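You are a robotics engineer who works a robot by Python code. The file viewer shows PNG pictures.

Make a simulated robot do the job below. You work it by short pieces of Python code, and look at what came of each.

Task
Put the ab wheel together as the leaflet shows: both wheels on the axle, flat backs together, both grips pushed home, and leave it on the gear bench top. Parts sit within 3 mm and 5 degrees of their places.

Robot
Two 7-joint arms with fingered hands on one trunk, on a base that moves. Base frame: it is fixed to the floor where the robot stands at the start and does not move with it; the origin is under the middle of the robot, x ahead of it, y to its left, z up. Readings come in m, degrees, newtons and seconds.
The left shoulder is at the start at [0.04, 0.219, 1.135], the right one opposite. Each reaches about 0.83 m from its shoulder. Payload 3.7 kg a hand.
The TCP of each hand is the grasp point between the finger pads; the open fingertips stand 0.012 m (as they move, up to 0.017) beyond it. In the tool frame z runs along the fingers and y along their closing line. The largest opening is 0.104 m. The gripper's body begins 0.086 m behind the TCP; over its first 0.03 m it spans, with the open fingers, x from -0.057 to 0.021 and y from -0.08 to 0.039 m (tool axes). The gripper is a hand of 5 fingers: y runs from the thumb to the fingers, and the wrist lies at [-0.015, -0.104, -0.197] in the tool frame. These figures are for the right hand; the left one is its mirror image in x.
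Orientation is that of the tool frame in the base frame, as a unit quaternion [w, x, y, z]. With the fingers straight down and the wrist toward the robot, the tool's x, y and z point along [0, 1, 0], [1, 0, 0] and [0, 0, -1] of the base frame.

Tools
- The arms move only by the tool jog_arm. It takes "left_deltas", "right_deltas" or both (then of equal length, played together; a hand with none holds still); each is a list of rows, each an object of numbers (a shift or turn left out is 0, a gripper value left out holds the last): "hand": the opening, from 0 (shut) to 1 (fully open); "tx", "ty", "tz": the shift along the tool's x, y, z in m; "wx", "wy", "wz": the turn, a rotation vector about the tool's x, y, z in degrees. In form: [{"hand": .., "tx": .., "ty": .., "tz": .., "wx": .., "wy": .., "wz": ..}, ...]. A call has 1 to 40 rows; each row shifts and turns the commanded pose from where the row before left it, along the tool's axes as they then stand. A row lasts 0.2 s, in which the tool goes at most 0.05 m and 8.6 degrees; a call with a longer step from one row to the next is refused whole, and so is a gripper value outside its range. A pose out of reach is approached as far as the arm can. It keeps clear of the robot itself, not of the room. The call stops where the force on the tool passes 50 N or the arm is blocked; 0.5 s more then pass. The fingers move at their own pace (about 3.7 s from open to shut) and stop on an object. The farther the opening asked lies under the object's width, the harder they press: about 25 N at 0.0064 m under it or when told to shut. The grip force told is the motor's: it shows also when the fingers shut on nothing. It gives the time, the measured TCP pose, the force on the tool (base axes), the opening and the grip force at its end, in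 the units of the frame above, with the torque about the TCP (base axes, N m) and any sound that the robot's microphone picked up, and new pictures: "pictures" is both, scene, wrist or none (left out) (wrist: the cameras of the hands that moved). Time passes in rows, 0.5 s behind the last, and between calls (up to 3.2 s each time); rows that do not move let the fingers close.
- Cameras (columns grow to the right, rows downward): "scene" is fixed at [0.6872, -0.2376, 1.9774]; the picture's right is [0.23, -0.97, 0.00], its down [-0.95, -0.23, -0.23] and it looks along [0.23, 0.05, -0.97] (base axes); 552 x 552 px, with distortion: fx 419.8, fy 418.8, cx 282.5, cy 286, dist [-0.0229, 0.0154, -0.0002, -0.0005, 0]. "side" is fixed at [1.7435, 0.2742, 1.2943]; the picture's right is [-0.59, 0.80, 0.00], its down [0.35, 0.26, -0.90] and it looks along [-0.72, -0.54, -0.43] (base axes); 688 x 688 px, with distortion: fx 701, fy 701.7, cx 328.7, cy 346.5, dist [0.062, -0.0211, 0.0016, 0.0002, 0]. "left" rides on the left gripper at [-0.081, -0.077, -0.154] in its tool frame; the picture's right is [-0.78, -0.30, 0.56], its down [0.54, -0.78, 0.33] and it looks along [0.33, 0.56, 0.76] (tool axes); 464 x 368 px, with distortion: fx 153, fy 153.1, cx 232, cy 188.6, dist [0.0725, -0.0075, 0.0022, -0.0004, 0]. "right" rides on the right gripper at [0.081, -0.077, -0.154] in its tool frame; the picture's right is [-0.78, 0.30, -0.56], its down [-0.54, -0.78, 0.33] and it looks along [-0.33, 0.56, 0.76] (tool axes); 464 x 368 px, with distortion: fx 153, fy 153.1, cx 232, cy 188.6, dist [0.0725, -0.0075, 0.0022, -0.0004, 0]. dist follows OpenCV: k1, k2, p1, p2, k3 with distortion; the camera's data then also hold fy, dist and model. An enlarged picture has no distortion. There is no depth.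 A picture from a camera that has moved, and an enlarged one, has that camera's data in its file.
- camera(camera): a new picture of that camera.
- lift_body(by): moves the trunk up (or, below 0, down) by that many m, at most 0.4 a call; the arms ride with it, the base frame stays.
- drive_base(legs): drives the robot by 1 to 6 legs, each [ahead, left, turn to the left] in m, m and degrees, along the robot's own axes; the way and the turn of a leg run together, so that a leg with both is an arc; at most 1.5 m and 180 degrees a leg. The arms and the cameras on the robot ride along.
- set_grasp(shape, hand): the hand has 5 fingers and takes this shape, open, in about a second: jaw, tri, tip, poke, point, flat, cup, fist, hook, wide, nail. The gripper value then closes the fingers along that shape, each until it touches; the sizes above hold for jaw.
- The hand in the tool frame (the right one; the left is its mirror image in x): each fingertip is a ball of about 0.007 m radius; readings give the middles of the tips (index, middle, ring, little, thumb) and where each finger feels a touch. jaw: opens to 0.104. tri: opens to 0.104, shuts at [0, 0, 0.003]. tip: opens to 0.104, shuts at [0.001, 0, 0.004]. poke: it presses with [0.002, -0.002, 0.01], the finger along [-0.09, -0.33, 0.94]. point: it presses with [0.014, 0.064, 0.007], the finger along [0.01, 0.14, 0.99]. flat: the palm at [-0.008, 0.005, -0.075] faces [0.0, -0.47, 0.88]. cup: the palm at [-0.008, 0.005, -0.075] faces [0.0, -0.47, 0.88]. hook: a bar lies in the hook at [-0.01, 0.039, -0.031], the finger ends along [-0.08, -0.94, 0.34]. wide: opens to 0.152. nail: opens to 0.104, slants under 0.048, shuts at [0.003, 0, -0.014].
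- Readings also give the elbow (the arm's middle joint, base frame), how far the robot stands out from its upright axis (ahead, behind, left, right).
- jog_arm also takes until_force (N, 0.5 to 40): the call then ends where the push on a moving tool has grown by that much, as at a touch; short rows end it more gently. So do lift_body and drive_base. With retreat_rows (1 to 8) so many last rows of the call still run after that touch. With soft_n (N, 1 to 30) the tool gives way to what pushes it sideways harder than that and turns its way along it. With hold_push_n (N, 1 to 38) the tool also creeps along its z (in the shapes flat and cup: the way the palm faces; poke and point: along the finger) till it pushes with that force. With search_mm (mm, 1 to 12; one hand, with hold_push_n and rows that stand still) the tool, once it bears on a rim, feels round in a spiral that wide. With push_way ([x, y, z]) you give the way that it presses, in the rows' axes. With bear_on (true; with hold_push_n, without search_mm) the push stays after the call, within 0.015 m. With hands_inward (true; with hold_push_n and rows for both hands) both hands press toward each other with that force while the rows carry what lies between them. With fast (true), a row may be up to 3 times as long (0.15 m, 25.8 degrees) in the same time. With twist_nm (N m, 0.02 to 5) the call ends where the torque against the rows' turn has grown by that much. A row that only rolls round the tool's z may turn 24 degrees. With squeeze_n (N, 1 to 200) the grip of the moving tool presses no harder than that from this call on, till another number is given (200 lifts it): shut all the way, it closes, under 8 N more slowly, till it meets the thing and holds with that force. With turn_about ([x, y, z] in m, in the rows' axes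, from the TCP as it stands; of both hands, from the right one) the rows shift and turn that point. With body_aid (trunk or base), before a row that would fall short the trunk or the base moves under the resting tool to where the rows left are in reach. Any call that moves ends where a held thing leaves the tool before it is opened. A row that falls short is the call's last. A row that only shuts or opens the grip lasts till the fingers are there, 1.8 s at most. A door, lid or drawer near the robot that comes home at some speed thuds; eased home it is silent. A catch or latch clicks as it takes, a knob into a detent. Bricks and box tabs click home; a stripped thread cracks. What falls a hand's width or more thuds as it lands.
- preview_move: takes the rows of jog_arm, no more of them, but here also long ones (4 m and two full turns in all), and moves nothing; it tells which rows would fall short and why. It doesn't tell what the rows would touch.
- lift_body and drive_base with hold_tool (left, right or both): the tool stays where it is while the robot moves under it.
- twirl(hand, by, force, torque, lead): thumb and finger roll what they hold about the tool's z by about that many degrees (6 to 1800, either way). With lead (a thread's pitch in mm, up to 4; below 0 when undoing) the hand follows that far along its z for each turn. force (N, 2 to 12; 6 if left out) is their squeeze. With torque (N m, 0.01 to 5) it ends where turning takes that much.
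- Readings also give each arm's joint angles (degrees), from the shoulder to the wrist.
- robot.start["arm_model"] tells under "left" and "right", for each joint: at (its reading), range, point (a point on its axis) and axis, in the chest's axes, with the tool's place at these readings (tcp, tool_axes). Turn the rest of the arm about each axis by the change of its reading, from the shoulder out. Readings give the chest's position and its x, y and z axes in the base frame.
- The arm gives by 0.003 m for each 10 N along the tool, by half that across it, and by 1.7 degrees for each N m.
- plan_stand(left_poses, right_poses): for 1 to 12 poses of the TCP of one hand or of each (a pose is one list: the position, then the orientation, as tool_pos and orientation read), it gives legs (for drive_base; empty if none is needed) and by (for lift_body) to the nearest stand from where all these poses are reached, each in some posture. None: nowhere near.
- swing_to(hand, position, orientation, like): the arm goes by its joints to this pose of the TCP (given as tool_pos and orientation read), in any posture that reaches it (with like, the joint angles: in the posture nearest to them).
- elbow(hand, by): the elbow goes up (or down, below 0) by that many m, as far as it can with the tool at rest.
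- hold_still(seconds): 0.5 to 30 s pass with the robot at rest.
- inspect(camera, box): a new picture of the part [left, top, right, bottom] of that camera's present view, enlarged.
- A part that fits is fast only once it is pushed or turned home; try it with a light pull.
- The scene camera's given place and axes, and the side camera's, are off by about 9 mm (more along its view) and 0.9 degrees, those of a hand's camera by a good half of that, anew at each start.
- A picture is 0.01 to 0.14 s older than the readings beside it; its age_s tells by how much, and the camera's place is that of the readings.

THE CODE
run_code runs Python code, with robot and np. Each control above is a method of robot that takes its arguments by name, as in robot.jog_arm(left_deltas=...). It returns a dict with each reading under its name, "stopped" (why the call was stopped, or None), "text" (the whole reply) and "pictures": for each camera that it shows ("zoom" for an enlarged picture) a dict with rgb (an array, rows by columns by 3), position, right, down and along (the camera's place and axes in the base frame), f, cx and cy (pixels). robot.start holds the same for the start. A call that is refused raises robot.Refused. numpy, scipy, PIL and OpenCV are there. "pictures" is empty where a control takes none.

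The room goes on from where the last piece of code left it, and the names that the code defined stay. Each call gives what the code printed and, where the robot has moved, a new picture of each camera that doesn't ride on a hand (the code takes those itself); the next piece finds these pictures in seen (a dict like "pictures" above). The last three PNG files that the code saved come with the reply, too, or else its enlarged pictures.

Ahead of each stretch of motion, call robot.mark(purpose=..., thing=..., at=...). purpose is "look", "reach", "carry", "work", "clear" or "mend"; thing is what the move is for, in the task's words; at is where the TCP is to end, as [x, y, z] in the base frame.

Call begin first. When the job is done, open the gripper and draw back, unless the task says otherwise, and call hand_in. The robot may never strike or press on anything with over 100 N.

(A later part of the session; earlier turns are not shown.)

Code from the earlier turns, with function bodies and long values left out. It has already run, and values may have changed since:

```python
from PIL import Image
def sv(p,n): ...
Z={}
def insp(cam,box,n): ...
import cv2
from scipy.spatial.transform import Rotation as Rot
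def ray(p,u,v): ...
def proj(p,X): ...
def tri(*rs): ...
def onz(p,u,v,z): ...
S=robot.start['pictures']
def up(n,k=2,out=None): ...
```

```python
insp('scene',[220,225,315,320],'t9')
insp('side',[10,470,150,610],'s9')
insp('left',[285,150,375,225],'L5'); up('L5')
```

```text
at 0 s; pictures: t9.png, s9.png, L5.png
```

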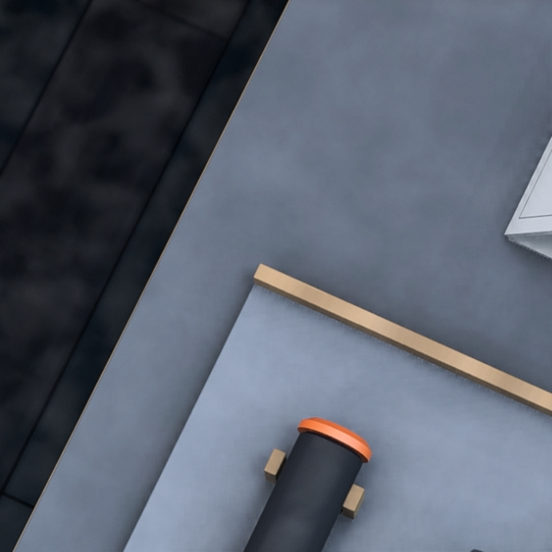

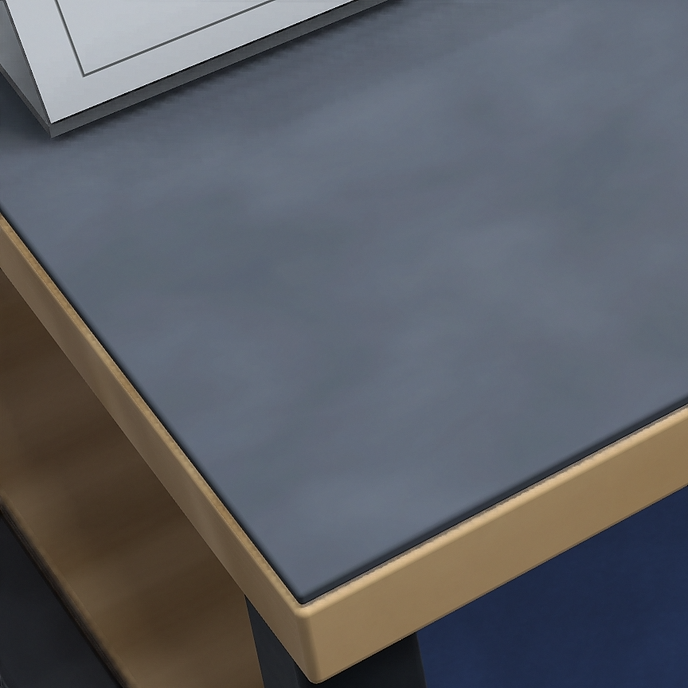

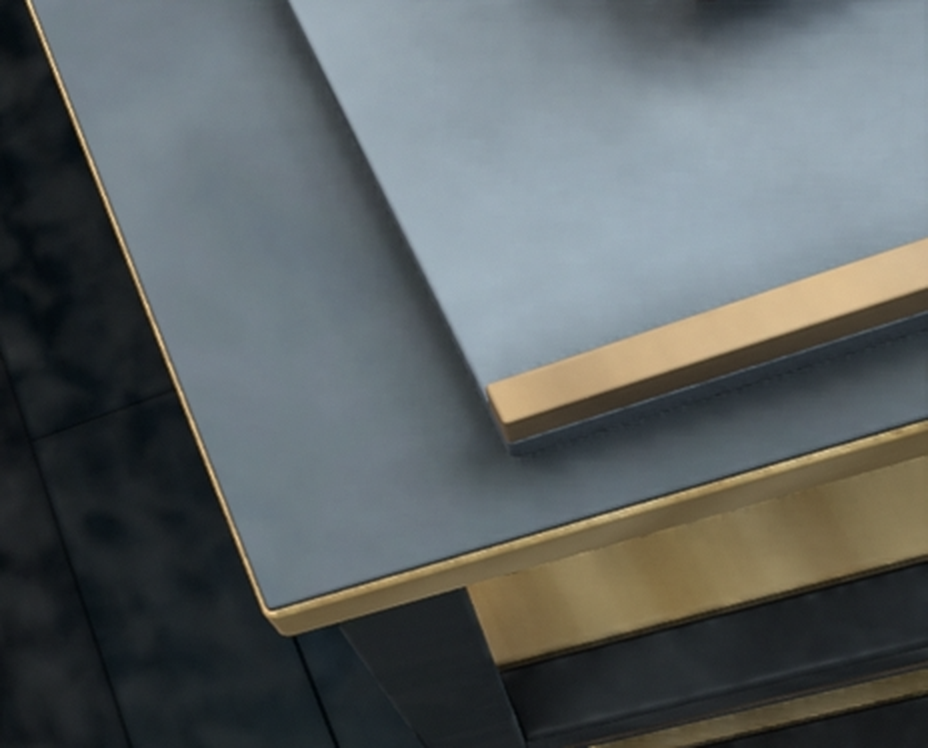

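```python
from scipy.optimize import least_squares
def Rq(q): return Rot.from_quat([q[1],q[2],q[3],q[0]]).as_matrix()
def qR(R):
    q=Rot.from_matrix(R).as_quat(); return [float(q[3]),float(q[0]),float(q[1]),float(q[2])]
st=robot.start
def tips(r,h): return np.array(r[h+'_tool_pos'])+np.array(r[h+'_fingertips'])@Rq(r[h+'_orientation']).T
CAM={}
def camof(n):
    if n in CAM: return CAM[n]
    return {'t':'scene','s':'side','l':'side','L':'left','R':'right'}[n[0]]
Z['t0']=S['scene'];Z['s0']=S['side']
def h2(n,u,v): return (n,(u+.5)/2-.5,(v+.5)/2-.5)
OBS={
'hubA':[('t3',272.5,265),('s1',315.5,297),h2('R3',533,185)],
'hubB':[('t4',269.5,270.5),('s2',318.5,246.5),h2('R3',406,510.5)],
'aFL':[('t1',328,328),('s3',247,313),h2('L3',743,226),h2('R2',778,303)],
'aFR':[('t1',383.5,353),h2('L3',875,138),h2('R2',831,355)],
'aNL':[('t2',354,302),('s4',147,263),h2('L4',346,352),h2('R2',514,475)],
'aNR':[('t2',412,329),h2('L4',573,236),h2('R2',580,539)],
'g1FL':[('t1',187,142),('s3',388,477),h2('L3',290,402)],
'g1NL':[('t1',132,256),('s3',535,413),h2('L3',361,508)],
'g1FR':[('t1',267,179),h2('R2',747,151)],
'g1NR':[('t1',213,295),h2('R2',660,197)],
'g2FL':[('t2',170,193),('s4',398,364),h2('L2',282,327),h2('R2',292,237)],
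'g2NL':[('t2',110,318),('s4',516,313),h2('L2',414,530),h2('R2',141,304)],
'g2FR':[('t2',252.5,232),h2('L2',507,209),h2('R2',397,336)],
'g2NR':[('t2',194.5,358),h2('L2',673,415),h2('R2',256,412)],
'g1mouth':[h2('L3',476,507),h2('R2',580,176)],
'g2cap':[h2('L2',618,577),h2('R2',130,398)],
'axN':[h2('L4',686,505),h2('R2',436,583)],
'tabNL':[('t8',89,318.5),('s7',582,368),h2('L5',270,608),h2('R4',126,356)],
'railNL':[('t8',188.5,337),('s7',420,265),h2('L5',505,424),h2('R4',347,431)],
'railFL':[('t9',261,263.5),('s8',359,349),h2('L3',80,408)],
'tabFL':[('t5',95,56),('s9',302,599),('L1',35,33)],
'railFR':[('t0',410.5,336),h2('R3',787,309)],
}
tr=tips(st,'right');tl=tips(st,'left')
KN=[(('s5',211,537),tr[0]),(('s5',167,541),tr[1]),(('s5',130,529),tr[2]),(('s5',103,466),tr[3]),(('s5',328,506),tr[4]),
(('s6',585,513),tl[0]),(('s6',652,537),tl[1]),(('t6',431,124),tl[0]),(('t7',193,385),tr[0]),(('t7',349,454),tr[3]),(h2('R3',591,510),tr[0])]
for o,X in KN: print(o,proj(Z[o[0]],X))
cams=['scene','side','left','right']
COR={c:np.zeros(6) for c in cams}
def cor(p,c,x=None):
    x=COR[c] if x is None else x
    M=np.stack([p['right'],p['down'],p['along']],1)
    M2=M@Rot.from_rotvec(x[:3]).as_matrix()
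    q=dict(p);q['position']=np.array(p['position'])+M@x[3:];q['right'],q['down'],q['along']=M2.T
    return q
def C(n): return cor(Z[n],camof(n))
names=list(OBS)
def BA():
    names=list(OBS)
    X0=np.array([tri(*[ray(C(o[0]),*o[1:]) for o in OBS[k]])[0] for k in names])
    def res(x,show=False):
        cc={c:x[6*i:6*i+6] for i,c in enumerate(cams)};P=dict(zip(names,x[24:].reshape(-1,3)));r=[]
        for k in names:
            for o in OBS[k]:
                e=proj(cor(Z[o[0]],None,cc[camof(o[0])]),P[k])[0]-o[1:]; r+=list(e/1.0)
                if show and np.abs(e).max()>1.5: print(k,o,e)
        for o,X in KN:
            p=cor(Z[o[0]],None,cc[camof(o[0])])
            e=(proj(p,X)[0]-o[1:])/p['f']*((X-p['position'])@p['along']); r+=list(e/0.0015)
            if show: print(o,e*1000)
        for c in cams:
            s=1 if c in('scene','side') else .55
            r+=list(cc[c][:3]/np.radians(.6*s))+list(cc[c][3:]/(np.array([.005,.005,.008])*s))
        for a,b in [('hubA','hubB'),('tabNL','tabFL'),('railNL','railFL'),('railNL','railFR'),('aFL','aNR'),('aNL','aFR'),('g1FL','g2NR'),('g1FR','g2NL')]:
            r.append((P[a][2]-P[b][2])/0.0005)
        return np.array(r)
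    s=least_squares(res,np.r_[np.concatenate([COR[c] for c in cams]),X0.ravel()],loss='soft_l1',x_scale=0.01)
    res(s.x,True)
    for i,c in enumerate(cams): COR[c]=s.x[6*i:6*i+6]; print(c,np.degrees(COR[c][:3]),COR[c][3:]*1000)
    return dict(zip(names,s.x[24:].reshape(-1,3)))
P=BA()
for k in P: print(k,P[k])
```

```text
('s5', 211, 537) [[200.7656 587.8172]]
('s5', 167, 541) [[160.6866 587.3667]]
('s5', 130, 529) [[124.1964 574.8858]]
('s5', 103, 466) [[ 92.9593 522.4192]]
('s5', 328, 506) [[317.1739 551.3343]]
('s6', 585, 513) [[565.7231 545.1518]]
('s6', 652, 537) [[632.5101 561.2604]]
('t6', 431, 124) [[493.4516 113.5917]]
('t7', 193, 385) [[250.9549 376.3448]]
('t7', 349, 454) [[405.2381 436.372 ]]
('R3', 295.25, 254.75) [[295.1919 257.5915]]
tabNL ('t8', 89, 318.5) [-0.5089 -1.7147]
('s5', 211, 537) [-0.5184  1.6839]
('s5', 167, 541) [ 0.8024 -0.1817]
('s5', 130, 529) [ 0.8749 -0.5861]
('s5', 103, 466) [-0.7178  3.0595]
('s5', 328, 506) [-0.1317 -0.3073]
('s6', 585, 513) [-0.0824 -0.237 ]
('s6', 652, 537) [ 0.0397 -2.0524]
('t6', 431, 124) [ 0.5347 -0.0157]
('t7', 193, 385) [0.4721 2.3222]
('t7', 349, 454) [-0.0364 -0.6726]
('R3', 295.25, 254.75) [-0.3205 -0.8826]
scene [ 0.3438  0.8073 -0.1965] [6.4482 3.106  3.9785]
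side [-0.7921  0.1054 -0.4755] [ 0.9574 -4.0807 11.7087]
left [-0.1978 -0.2458 -0.4214] [-1.2854 -5.2127  8.6151]
right [-0.0407  0.2712  0.0349] [-1.053   2.1369 -5.8207]
hubA [ 0.8196 -0.3825  0.8596]
hubB [ 0.6009 -0.3956  0.8596]
aFL [ 0.8278 -0.2521  0.854 ]
aFR [ 0.8225 -0.2793  0.8542]
aNL [ 0.6718 -0.2211  0.8544]
aNR [ 0.6666 -0.2486  0.854 ]
g1FL [ 0.8973 -0.1679  0.8537]
g1NL [ 0.839  -0.1565  0.8539]
g1FR [ 0.8889 -0.2083  0.8535]
g1NR [ 0.8301 -0.1968  0.8537]
g2FL [ 0.6985 -0.1284  0.8536]
g2NL [ 0.64   -0.1169  0.8536]
g2FR [ 0.6908 -0.1688  0.8535]
g2NR [ 0.6318 -0.1571  0.8535]
g1mouth [ 0.8108 -0.1723  0.8526]
g2cap [ 0.6105 -0.1328  0.8527]
axN [ 0.6177 -0.224   0.8528]
tabNL [ 0.5596 -0.0015  0.8205]
railNL [ 0.5638 -0.0519  0.8421]
railFL [ 0.9924 -0.1368  0.8422]
tabFL [ 1.4936 -0.1872  0.8204]
railFR [ 0.9069 -0.5663  0.8421]
at 0 s; pictures: none, as the robot has not moved
```

```python
U=(P['aFL']+P['aFR']-P['aNL']-P['aNR']);U[2]=0;U/=np.linalg.norm(U);print(U,np.degrees(np.arctan2(U[1],U[0])))
u2=P['railFL']-P['railNL'];print(np.degrees(np.arctan2(u2[1],u2[0])),np.linalg.norm(u2))
ang=np.radians(-11.22);U=np.array([np.cos(ang),np.sin(ang),0]);V=np.array([-U[1],U[0],0]);W=np.array([0,0,1.])
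def online(p,u,v,X,d):
    o,r=ray(p,u,v);Q,e=tri((o,r),(X,d));return (Q-X)@d,e[0]*2
print('axle len',online(C('s3'),81,355,P['axN'],U),online(C('s2'),166,613,P['axN'],U))
print('g1 len',online(C('s3'),257.5,485,P['g1mouth'],U))
print('g2 len',online(C('s4'),283.5,369,P['g2cap'],U))
def rad(p,u,v,X,d):
    o,r=ray(p,u,v);n=np.cross(r,d);return (o-X)@n/np.linalg.norm(n)
print('axle r',rad(C('L4'),*h2('',400,137)[1:],P['axN'],U),rad(C('L4'),*h2('',200,215)[1:],P['axN'],U))
print('grip r',rad(C('L2'),*h2('',586,332)[1:],P['g2cap'],U),rad(C('L2'),*h2('',380,437)[1:],P['g2cap'],U))
def onpl(p,u,v,X,n):
    o,d=ray(p,u,v);return o+d*((X-o)@n)/(d@n)
for uv in [(249.5,265),(295,265),(236,265),(311,265),(84,265),(455,265),(98,265),(107,265),(440,265),(427,265)]:
    print(uv,np.linalg.norm((onz(C('t3'),*uv,.8596)-P['hubA'])))
print('tray z',tri(ray(C('s4'),386,445),ray(C('L2'),*h2('',268,385)[1:])), tri(ray(C('s8'),376,383),ray(C('L3'),*h2('',98,448)[1:])))
def circ(c,n,r,k=90):
    n=n/np.linalg.norm(n);a=np.cross(n,[0.3,0.5,0.81]);a/=np.linalg.norm(a);b=np.cross(n,a);t=np.linspace(0,2*np.pi,k)
    return c+r*(np.outer(np.cos(t),a)+np.outer(np.sin(t),b))
def overlay(n,curves,k=2,out=None):
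    p=C(n);im=cv2.resize(np.asarray(p['rgb']).astype('uint8'),None,fx=k,fy=k,interpolation=cv2.INTER_CUBIC)
    im=(255*(im/255.)**0.7).astype('uint8')
    for c in curves:
        for q in (proj(p,c)+.5)*k-.5:
            if np.abs(q).max()<5000: cv2.circle(im,(int(round(q[0])),int(round(q[1]))),1,(0,255,0),-1)
    Image.fromarray(im).save(out or 'o_'+n+'.png')
def wheelc(h,n=W):
    return [circ(h,n,.0105),circ(h,n,.0185),circ(h-.002*n,n,.079),circ(h-.005*n,n,.087),circ(h-.026*n,n,.087)]
overlay('s2',wheelc(P['hubB'])+wheelc(P['hubA']));overlay('t4',wheelc(P['hubB']))
m=P['g2cap']+U*.11
overlay('s4',[circ(m,U,.0105),circ(m,U,.0195),circ(m-U*.002,U,.0205),circ(P['g2cap']+U*.003,U,.0205)])
```

```text
[ 0.981  -0.1939  0.    ] -11.182497202926223
-11.208748954771114 0.4369569329063533
axle len (np.float64(0.26430916473484073), 0.0008266292611525267) (np.float64(0.26455236512867664), 0.0007094590019475956)
g1 len (np.float64(0.11038561064378519), 0.0004392733981766869)
g2 len (np.float64(0.11062553505042388), 0.0005221232260930954)
axle r 0.010125355671373456 -0.01037682667447902
grip r 0.016582193364518112 -0.0168558953494785
(249.5, 265) 0.010412335090184709
(295, 265) 0.010401604116606764
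(236, 265) 0.016585700575824067
(311, 265) 0.017723430972424143
(84, 265) 0.08602501909010249
(455, 265) 0.08368274756489387
(98, 265) 0.07963453411399334
(107, 265) 0.07552580391270983
(440, 265) 0.07680670837729117
(427, 265) 0.07084846760665377
tray z (array([ 0.7046, -0.1268,  0.8311]), [0.0004476615050057638, 0.0004476615050057181]) (array([ 0.9854, -0.1355,  0.8306]), [0.0003006271986150186, 0.0003006271986149976])
at 0 s; pictures: o_s2.png, o_t4.png, o_s4.png
```

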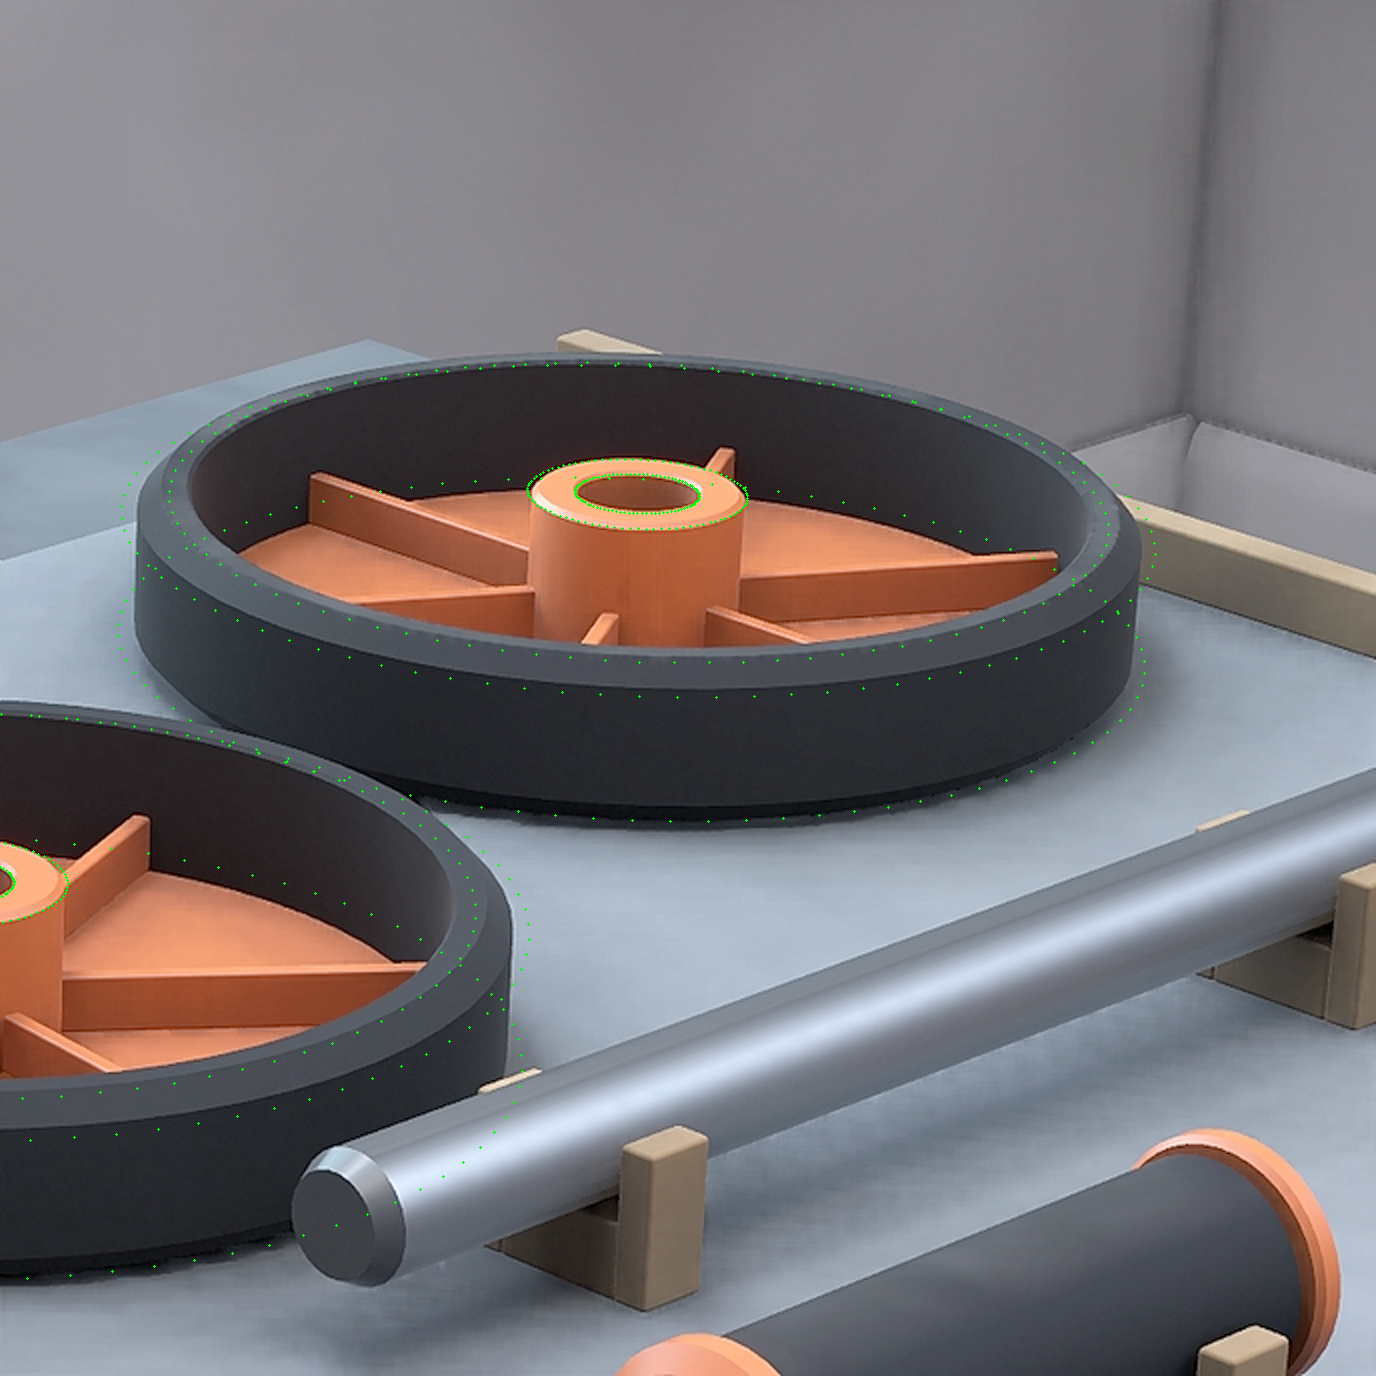

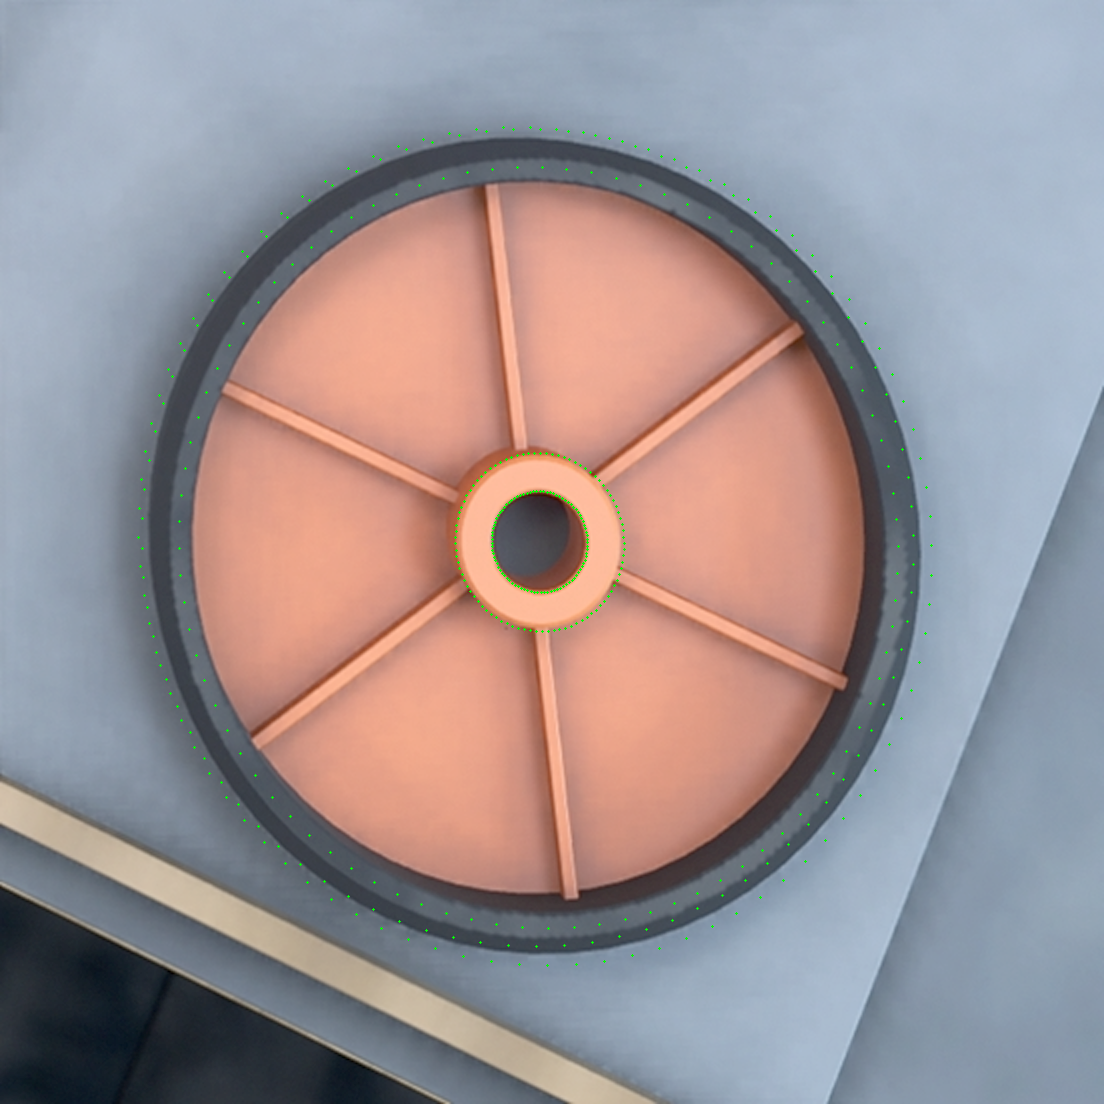

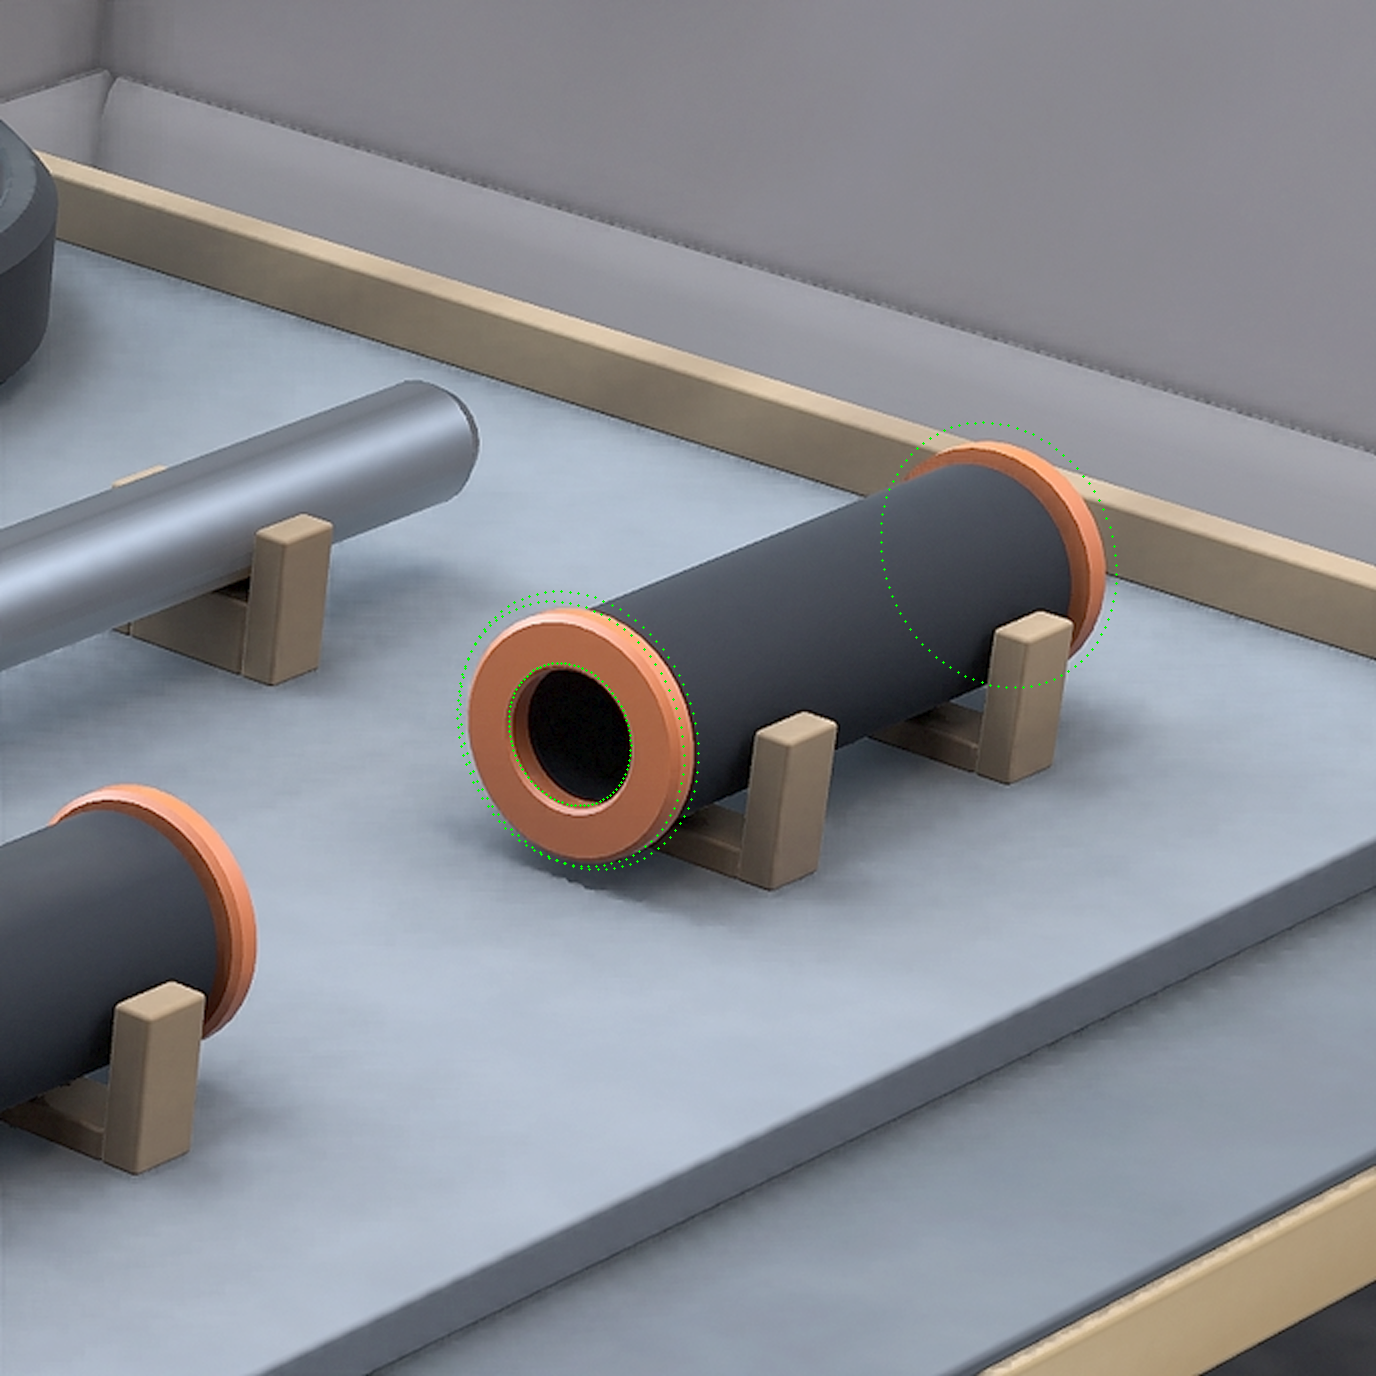

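```python
Fw=-V; O=np.array([P['tabNL'][0],P['tabNL'][1],0]); MT=np.stack([Fw,U,W],1)
def T(f,u,z): return O+MT@np.array([f,u,z])
def tc(X): return (np.asarray(X)-O)@MT
for k in P: print(k,tc(P[k]))
ZT=0.8205;ZTR=0.8306
print('leaflet',tc(onz(C('t9'),505,235,ZT+.003)),tc(onz(C('s9'),51,137,ZT)),tc(onz(C('t0'),368.5,293,ZT)),tc(tri(ray(C('t5'),281,488),ray(C('s0'),255,165))[0]))
print('table right',tc(onz(C('t0'),370,509,ZT)),tc(onz(C('t0'),487,196,ZT)))
for z in [.1,.2,.25,.3]:
    print(z,[onz(C('t0'),*uv,z)[:2] for uv in [(180,474),(225,492),(242,545),(102,545),(125,500)]])
print('other furniture',onz(C('t0'),24,92,.75),onz(C('t0'),0,128,.75),onz(C('t0'),241,54,0),onz(C('t0'),507,160,0))
r=robot.preview_move(left_deltas=[{'tz':0.05}]);print(r)
overlay('s0',[circ(np.array([0,0,z]),W,r_,200) for z,r_ in [(0.05,.3),(0.25,.3)]],k=1)
# post size
for uv in [(256,316),(284,303),(308,337),(279,351),(383,517),(416,501),(445,543),(412,560),(507,183),(537,219),(674,384),(709,427)]:
    print(uv,tc(onz(C('L2'),*h2('',*uv)[1:],.8536)))
# ribs
for n,h,uvs in [('t3','hubA',[(268,107),(408,193),(410,356),(266,434),(129,345),(128,183)]),('t4','hubB',[(246,93),(400,164),(422,342),(285,449),(128,371),(112,193)])]:
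    print(h,[round(float(np.degrees(np.arctan2(*(tc(onz(C(n),*uv,.845))-tc(P[h]))[1::-1]))),1) for uv in uvs])
print('rib top',tri(ray(C('t4'),422,342),ray(C('s2'),159,237)))
```

```text
hubA [0.3232 0.3293 0.8596]
hubB [0.3786 0.1173 0.8596]
aFL [0.1937 0.3119 0.854 ]
aFR [0.2213 0.312  0.8542]
aNL [0.1936 0.1529 0.8544]
aNR [0.2216 0.1531 0.854 ]
g1FL [0.0976 0.3637 0.8537]
g1NL [0.0977 0.3042 0.8539]
g1FR [0.1388 0.3633 0.8535]
g1NR [0.1389 0.3034 0.8537]
g2FL [0.0975 0.161  0.8536]
g2NL [0.0976 0.1013 0.8536]
g2FR [0.1386 0.1612 0.8535]
g2NR [0.1386 0.1012 0.8535]
g1mouth [0.1187 0.2797 0.8526]
g2cap [0.1189 0.0755 0.8527]
axN [0.207  0.1004 0.8528]
tabNL [0.     0.     0.8205]
railNL [0.0487 0.0139 0.8421]
railFL [0.0486 0.4509 0.8422]
tabFL [0.0004 0.9523 0.8204]
railFR [0.4864 0.4506 0.8421]
leaflet [0.1492 0.5197 0.8235] [0.1599 0.936  0.8205] [0.3398 0.5195 0.8205] [0.2998 0.5166 1.0853]
table right [0.5532 0.0013 0.8205] [0.5549 0.9514 0.8205]
0.1 [array([0.2577, 0.0616]), array([ 0.234 , -0.1377]), array([ 0.0596, -0.2557]), array([-0.0688,  0.2879]), array([0.1101, 0.2512])]
0.2 [array([0.2806, 0.0453]), array([ 0.2582, -0.1434]), array([ 0.093 , -0.2551]), array([-0.0285,  0.2594]), array([0.1409, 0.2248])]
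0.25 [array([0.292 , 0.0371]), array([ 0.2703, -0.1463]), array([ 0.1098, -0.2548]), array([-0.0083,  0.2452]), array([0.1563, 0.2115])]
0.3 [array([0.3035, 0.0289]), array([ 0.2824, -0.1491]), array([ 0.1265, -0.2545]), array([0.0119, 0.231 ]), array([0.1717, 0.1983])]
other furniture [1.4339 0.8136 0.75  ] [1.2853 0.8377 0.75  ] [2.4189 0.3805 0.    ] [ 2.117  -1.1579  0.    ]
{'stopped': None, 'text': 'every row is in reach\nleft fingertips at the last pose, as now bent (base frame): [[0.594, 0.064, 0.944], [0.595, 0.081, 0.943], [0.596, 0.098, 0.947], [0.593, 0.113, 0.966], [0.477, 0.07, 0.945]]', 'every row is in reach': '', 'left fingertips at the last pose, as now bent (base frame)': [[0.594, 0.064, 0.944], [0.595, 0.081, 0.943], [0.596, 0.098, 0.947], [0.593, 0.113, 0.966], [0.477, 0.07, 0.945]], 'pictures': {}}
(256, 316) [0.095  0.1671 0.8536]
(284, 303) [0.1003 0.1666 0.8536]
(308, 337) [0.1005 0.1554 0.8536]
(279, 351) [0.095  0.1557 0.8536]
(383, 517) [0.0947 0.1071 0.8536]
(416, 501) [0.1005 0.1073 0.8536]
(445, 543) [0.1006 0.096  0.8536]
(412, 560) [0.0949 0.0955 0.8536]
(507, 183) [0.1411 0.167  0.8536]
(537, 219) [0.1412 0.1553 0.8536]
(674, 384) [0.1413 0.107  0.8536]
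(709, 427) [0.1413 0.0957 0.8536]
hubA [112.7, 52.2, -7.3, -67.7, -126.8, 173.2]
hubB [120.1, 60.0, -0.1, -60.3, -120.3, 180.0]
rib top (array([ 0.586 , -0.4694,  0.844 ]), [0.00023992285162528605, 0.00023992285162544903])
at 0 s; pictures: scene, side, o_s0.png
```

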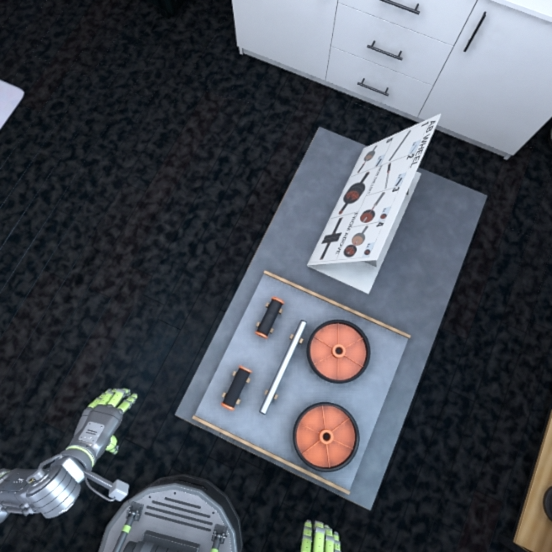

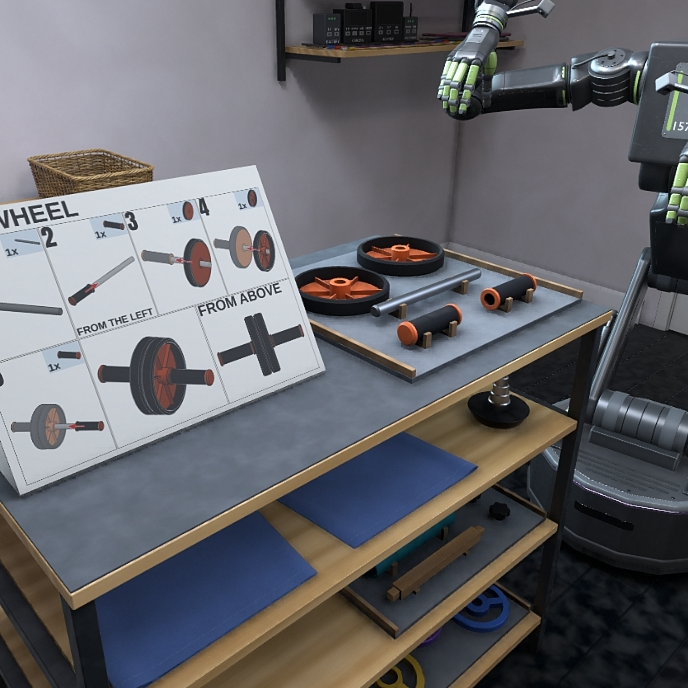

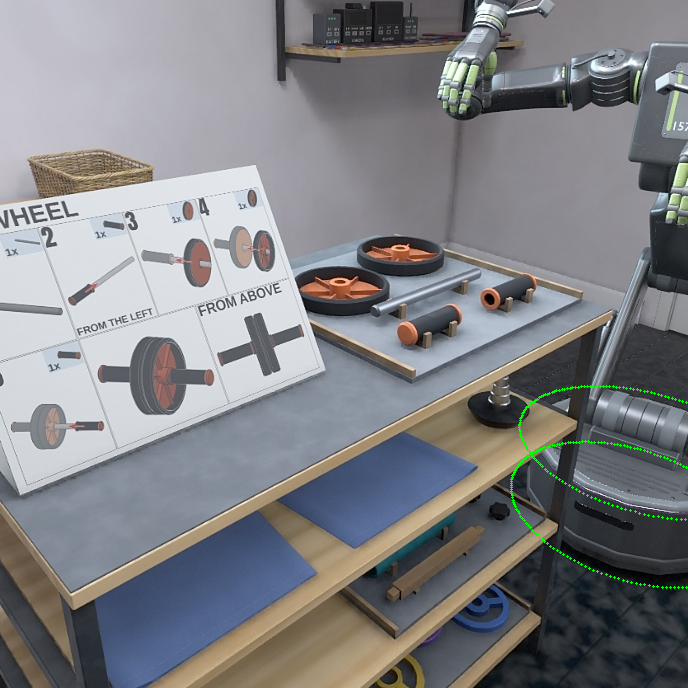

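```python
AM=robot.start['arm_model']
def rv(a,deg): a=np.asarray(a,float); return Rot.from_rotvec(a/np.linalg.norm(a)*np.radians(deg)).as_matrix()
def fk(h,q,full=False):
    m=AM[h];R=np.eye(3);t=np.zeros(3);pts=[];axs=[]
    for i in range(7):
        a=np.array(m['axis'][i]);a=a/np.linalg.norm(a);p=np.array(m['point'][i])
        pts.append(R@p+t);axs.append(R@a)
        Ri=cv2.Rodrigues(a*np.radians(q[i]-m['at'][i]))[0];t=R@(p-Ri@p)+t;R=R@Ri
    X=R@np.array(m['tcp'])+t;Rt=R@np.array(m['tool_axes']).T
    return (X,Rt,np.array(pts),np.array(axs)) if full else (X,Rt)
def ikstep(h,q,X,R,it=25,k=0.05):
    rg=np.array(AM[h]['range']);mid=rg.mean(1);hw=(rg[:,1]-rg[:,0])/2;q=np.array(q,float)
    for n in range(it):
        x,r,pts,axs=fk(h,q,True)
        e=np.r_[X-x,0.2*Rot.from_matrix(R@r.T).as_rotvec()]
        J=np.vstack([np.cross(axs,x-pts).T,0.2*axs.T])
        Jp=J.T@np.linalg.inv(J@J.T+1e-5*np.eye(6))
        s=(q-mid)/hw;g=-k*(s**5*3+0.15*s)*(n<it-4)
        dq=Jp@e+(np.eye(7)-Jp@J)@g
        dq*=min(1,0.2/(np.abs(dq).max()+1e-9))
        q=np.clip(q+np.degrees(dq),rg[:,0]+1,rg[:,1]-1)
    x,r,pts,axs=fk(h,q,True)
    return q,np.linalg.norm(X-x),np.degrees(Rot.from_matrix(R@r.T).magnitude()),pts
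eF,eL,eW=np.eye(3)
def az(d): return np.array([np.cos(np.radians(d)),np.sin(np.radians(d)),0])
def Ryz(y,z):
    z=np.array(z,float);z/=np.linalg.norm(z);y=np.array(y,float);y-=z*(y@z);y/=np.linalg.norm(y);return np.stack([np.cross(y,z),y,z],1)
RD=Ryz(eF,-eW)
def sim(h,q,seq,ch):
    X0,R0=fk(h,q);X0=X0+ch
    for name,X,R in seq:
        X=np.array(X,float);w=Rot.from_matrix(R@R0.T).as_rotvec();n=max(2,int(max(np.linalg.norm(X-X0)/.04,np.linalg.norm(w)/.15)));me=ma=0
        for s in np.linspace(0,1,n+1)[1:]:
            q,e,a,pts=ikstep(h,q,X0+(X-X0)*s-ch,Rot.from_rotvec(w*s).as_matrix()@R0);me=max(me,e);ma=max(ma,a)
        print(f'{name:8s}',np.round(q).astype(int),f'turn {np.degrees(np.linalg.norm(w)):.0f} err {me*1000:.1f} {ma:.1f} end {e*1000:.1f}','elb',np.round(pts[3]+ch,2),'wr',np.round(pts[5]+ch,2))
        X0,R0=X,R
    return q
ch=np.array([-0.40,0.37,1.136])
ST=np.array([0.07,0.50,ZT])
RLs=lambda a: Ryz(az(a+90),az(a))      # left thumb up, tool z azimuth a
RRu=lambda a: Ryz(az(a-90),az(a))      # right thumb up
RRd=lambda a: Ryz(az(a+90),az(a))      # right thumb down
al=45;d=np.cos(np.radians(al))*az(-10)+np.sin(np.radians(al))*eW
Rt=Rot.align_vectors([d],[eW])[0].as_matrix()
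GL=np.array([0.07,0.38,1.04])
yw=Rt@az(75)
seqL=[('preG1',[.119,.324,.92],RD),('G1',[.119,.324,.85],RD),('up',[.119,.324,.92],RD),('stand',ST+[0,0,.066],RLs(-45)),
('thread',GL,Rt@RLs(-75)),('stand',ST+[0,0,.066],RLs(-40)),('lift',ST+[0,0,.13],RLs(-40)),('hor',[.08,.62,.99],rv(eL,10)@RD),('put',[.085,.67,.905],rv(eL,10)@RD)]
sim('left',st['left_joint angles'],seqL,ch)
hA=tc(P['hubA']);hB=tc(P['hubB'])
seqR=[('preAx',[.207,.268,.92],RD),('Ax',[.207,.268,.85],RD),('up',[.207,.268,.92],RD),('over',ST+[0,0,.30],RRu(75)),('in',ST+[0,0,.175],RRu(75)),('out',ST+[0,0,.175]-az(75)*.08,RRu(75)),
('preA',hA+az(-162)*.08+[0,0,.05],Ryz(az(18),-eW)),('A',hA+az(-162)*.08+[0,0,-.012],Ryz(az(18),-eW)),('upA',hA+az(-162)*.08+[0,0,.05],Ryz(az(18),-eW)),
('thr0',GL+d*.24-yw*.08,Ryz(yw,d)),('thr1',GL+d*.056-yw*.08,Ryz(yw,d)),('thr2',GL+d*.02-yw*.09,Ryz(yw,d)),('thr3',GL+d*.02-yw*.2,Ryz(yw,d)),
('preB',hB+az(-153)*.08+[0,0,.05],Ryz(az(27),-eW)),('B',hB+az(-153)*.08+[0,0,-.012],Ryz(az(27),-eW)),
('overB',ST+[0,0,.31]-az(55)*.08,Ryz(az(55),-eW)),('inB',ST+[0,0,.156]-az(55)*.08,Ryz(az(55),-eW)),('outB',ST+[0,0,.2]-az(55)*.08,Ryz(az(55),-eW)),
('preG2',[.119,.142,.92],RD),('G2',[.119,.142,.85],RD),('up',[.119,.142,.92],RD),('overG2',ST+[0,0,.335],RRd(15)),('inG2',ST+[0,0,.213],RRd(15)),('lift',ST+[0,0,.277],RRd(15)),('hor',[.08,.474,.99],rv(eL,-45)@RD),('put',[.085,.524,.905],rv(eL,-45)@RD)]
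sim('right',st['right_joint angles'],seqR,ch)
```

```text
preG1    [ 83  10 -85  92  47 -88  81] turn 0 err 0.0 0.0 end 0.0 elb [-0.05  0.63  1.1 ] wr [0.01 0.34 1.12]
G1       [ 75  10 -88  89  39 -83  82] turn 0 err 0.0 0.0 end 0.0 elb [-0.06  0.62  1.06] wr [0.01 0.34 1.05]
up       [ 84  10 -87  92  48 -87  82] turn 0 err 0.0 0.0 end 0.0 elb [-0.05  0.63  1.11] wr [0.01 0.34 1.12]
stand    [-16   4  -8 119  -4 -13  96] turn 98 err 0.0 0.0 end 0.0 elb [-0.43  0.61  0.83] wr [-0.14  0.57  0.87]
thread   [ 45  24 -30 123  51 -89 127] turn 54 err 0.0 0.0 end 0.0 elb [-0.14  0.71  0.94] wr [-0.04  0.54  1.16]
stand    [-17  -2  -7 119 -14 -13  99] turn 56 err 0.0 0.0 end 0.0 elb [-0.44  0.57  0.83] wr [-0.15  0.55  0.87]
lift     [-14   0 -10 130 -14 -27 100] turn 0 err 0.0 0.0 end 0.0 elb [-0.42  0.58  0.82] wr [-0.15  0.55  0.94]
hor      [ 85  57 -71 110  71 -88  50] turn 104 err 0.0 0.0 end 0.0 elb [-0.18  0.85  1.13] wr [0.01 0.63 1.2 ]
put      [ 73  64 -73 108  65 -75  45] turn 0 err 0.0 0.0 end 0.0 elb [-0.21  0.87  1.1 ] wr [0.02 0.68 1.12]
preAx    [ 80  28 -78  85  49 -76  59] turn 0 err 0.0 0.0 end 0.0 elb [-0.08  0.02  1.09] wr [0.1  0.25 1.12]
Ax       [ 70  27 -76  83  41 -71  58] turn 0 err 0.0 0.0 end 0.0 elb [-0.09  0.03  1.04] wr [0.1  0.25 1.05]
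up       [ 76  27 -73  85  46 -78  56] turn 0 err 0.0 0.0 end 0.0 elb [-0.08  0.03  1.07] wr [0.1  0.25 1.12]
over     [ 35   0 -41 121   3 -57 111] turn 91 err 0.0 0.0 end 0.0 elb [-0.17  0.16  0.88] wr [-0.08  0.34  1.11]
in       [ 16   2 -40 113  -1 -34 103] turn 0 err 0.0 0.0 end 0.0 elb [-0.26  0.15  0.84] wr [-0.08  0.34  0.98]
out      [  9  12 -32 124  12 -34  96] turn 0 err 0.0 0.0 end 0.0 elb [-0.29  0.09  0.83] wr [-0.1   0.26  0.98]
preA     [ 73  19 -66  69  51 -68  28] turn 95 err 0.0 0.0 end 0.0 elb [-0.07  0.07  1.06] wr [0.15 0.26 1.11]
A        [ 67  18 -66  66  47 -62  28] turn 0 err 0.0 0.0 end 0.0 elb [-0.08  0.07  1.02] wr [0.15 0.26 1.04]
upA      [ 72  18 -64  69  50 -69  28] turn 0 err 0.0 0.0 end 0.0 elb [-0.07  0.07  1.05] wr [0.15 0.26 1.11]
thr0     [ 55  34 -50 102 -61 -19  -7] turn 143 err 0.0 0.0 end 0.0 elb [-0.13 -0.01  0.99] wr [0.05 0.2  1.09]
thr1     [ 25  36 -51 121 -87 -29  -3] turn 0 err 0.0 0.0 end 0.0 elb [-0.24 -0.02  0.9 ] wr [-0.08  0.22  0.96]
thr2     [ 22  40 -56 123 -94 -35   1] turn 0 err 0.0 0.0 end 0.0 elb [-0.25 -0.04  0.91] wr [-0.11  0.22  0.94]
thr3     [  19   64  -54  129 -102  -45   23] turn 0 err 0.0 0.0 end 0.0 elb [-0.3  -0.13  1.  ] wr [-0.13  0.11  0.94]
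preB     [ 76  23 -41  31  64 -66 -31] turn 141 err 0.0 0.0 end 0.0 elb [-0.07  0.04  1.08] wr [0.22 0.02 1.11]
B        [ 72  20 -37  24  62 -60 -37] turn 0 err 0.0 0.0 end 0.0 elb [-0.07  0.06  1.06] wr [0.22 0.02 1.04]
overB    [105  19 -72  98  91 -77  29] turn 28 err 0.0 0.0 end 0.0 elb [-0.07  0.07  1.22] wr [-0.02  0.34  1.33]
inB      [ 88  22 -81 109  71 -67  34] turn 0 err 0.0 0.0 end 0.0 elb [-0.06  0.05  1.13] wr [-0.02  0.34  1.17]
outB     [ 92  21 -77 107  76 -71  33] turn 0 err 0.0 0.0 end 0.0 elb [-0.06  0.06  1.15] wr [-0.02  0.34  1.22]
preG2    [ 74  55 -74 111  52 -75  57] turn 55 err 0.0 0.0 end 0.0 elb [-0.17 -0.1   1.09] wr [0.01 0.13 1.12]
G2       [ 62  54 -72 109  43 -69  58] turn 0 err 0.0 0.0 end 0.0 elb [-0.18 -0.09  1.05] wr [0.01 0.13 1.05]
up       [ 69  54 -68 111  51 -77  55] turn 0 err 0.0 0.0 end 0.0 elb [-0.17 -0.09  1.07] wr [0.01 0.13 1.12]
overG2   [ 80  19 -73 121  12 -51 -21] turn 129 err 0.0 0.0 end 0.0 elb [-0.06  0.07  1.09] wr [-0.09  0.35  1.17]
inG2     [ 56  19 -74 119  -7 -42 -26] turn 0 err 0.0 0.0 end 0.0 elb [-0.11  0.07  0.97] wr [-0.09  0.35  1.05]
lift     [ 64  18 -70 122   5 -48 -30] turn 0 err 0.0 0.0 end 0.0 elb [-0.08  0.07  1.01] wr [-0.09  0.35  1.11]
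hor      [ 32 -11 -61 108 -46 -87  49] turn 104 err 0.0 0.0 end 0.0 elb [-0.19  0.23  0.88] wr [-0.13  0.46  1.06]
put      [ 30 -13 -68  91 -52 -81  66] turn 0 err 0.0 0.0 end 0.0 elb [-0.2   0.24  0.88] wr [-0.13  0.51  0.97]
at 0 s; pictures: none, as the robot has not moved
```

```python
insp('scene',[0,50,110,160],'t10')
insp('left',[0,0,260,230],'L6'); 
insp('left',[100,240,230,368],'L7')
o,d=ray(C('t0'),24,92)
line=np.array([o+d*(z-o[2])/d[2] for z in np.linspace(0,1.2,13)])
Z['L0']=Z['left0']
pth=np.array([T(0.227+0.6735*np.cos(a),0.114+0.6735*np.sin(a),0) for a in np.radians(np.linspace(-100,-201,30))])
pth2=np.array([T(0.227+1.07*np.cos(a),0.114+1.07*np.sin(a),0) for a in np.radians(np.linspace(-100,-221,60))])
overlay('L0',[line,pth,pth2],k=3)
```

```text
at 0 s; pictures: L6.png, L7.png, o_L0.png
```

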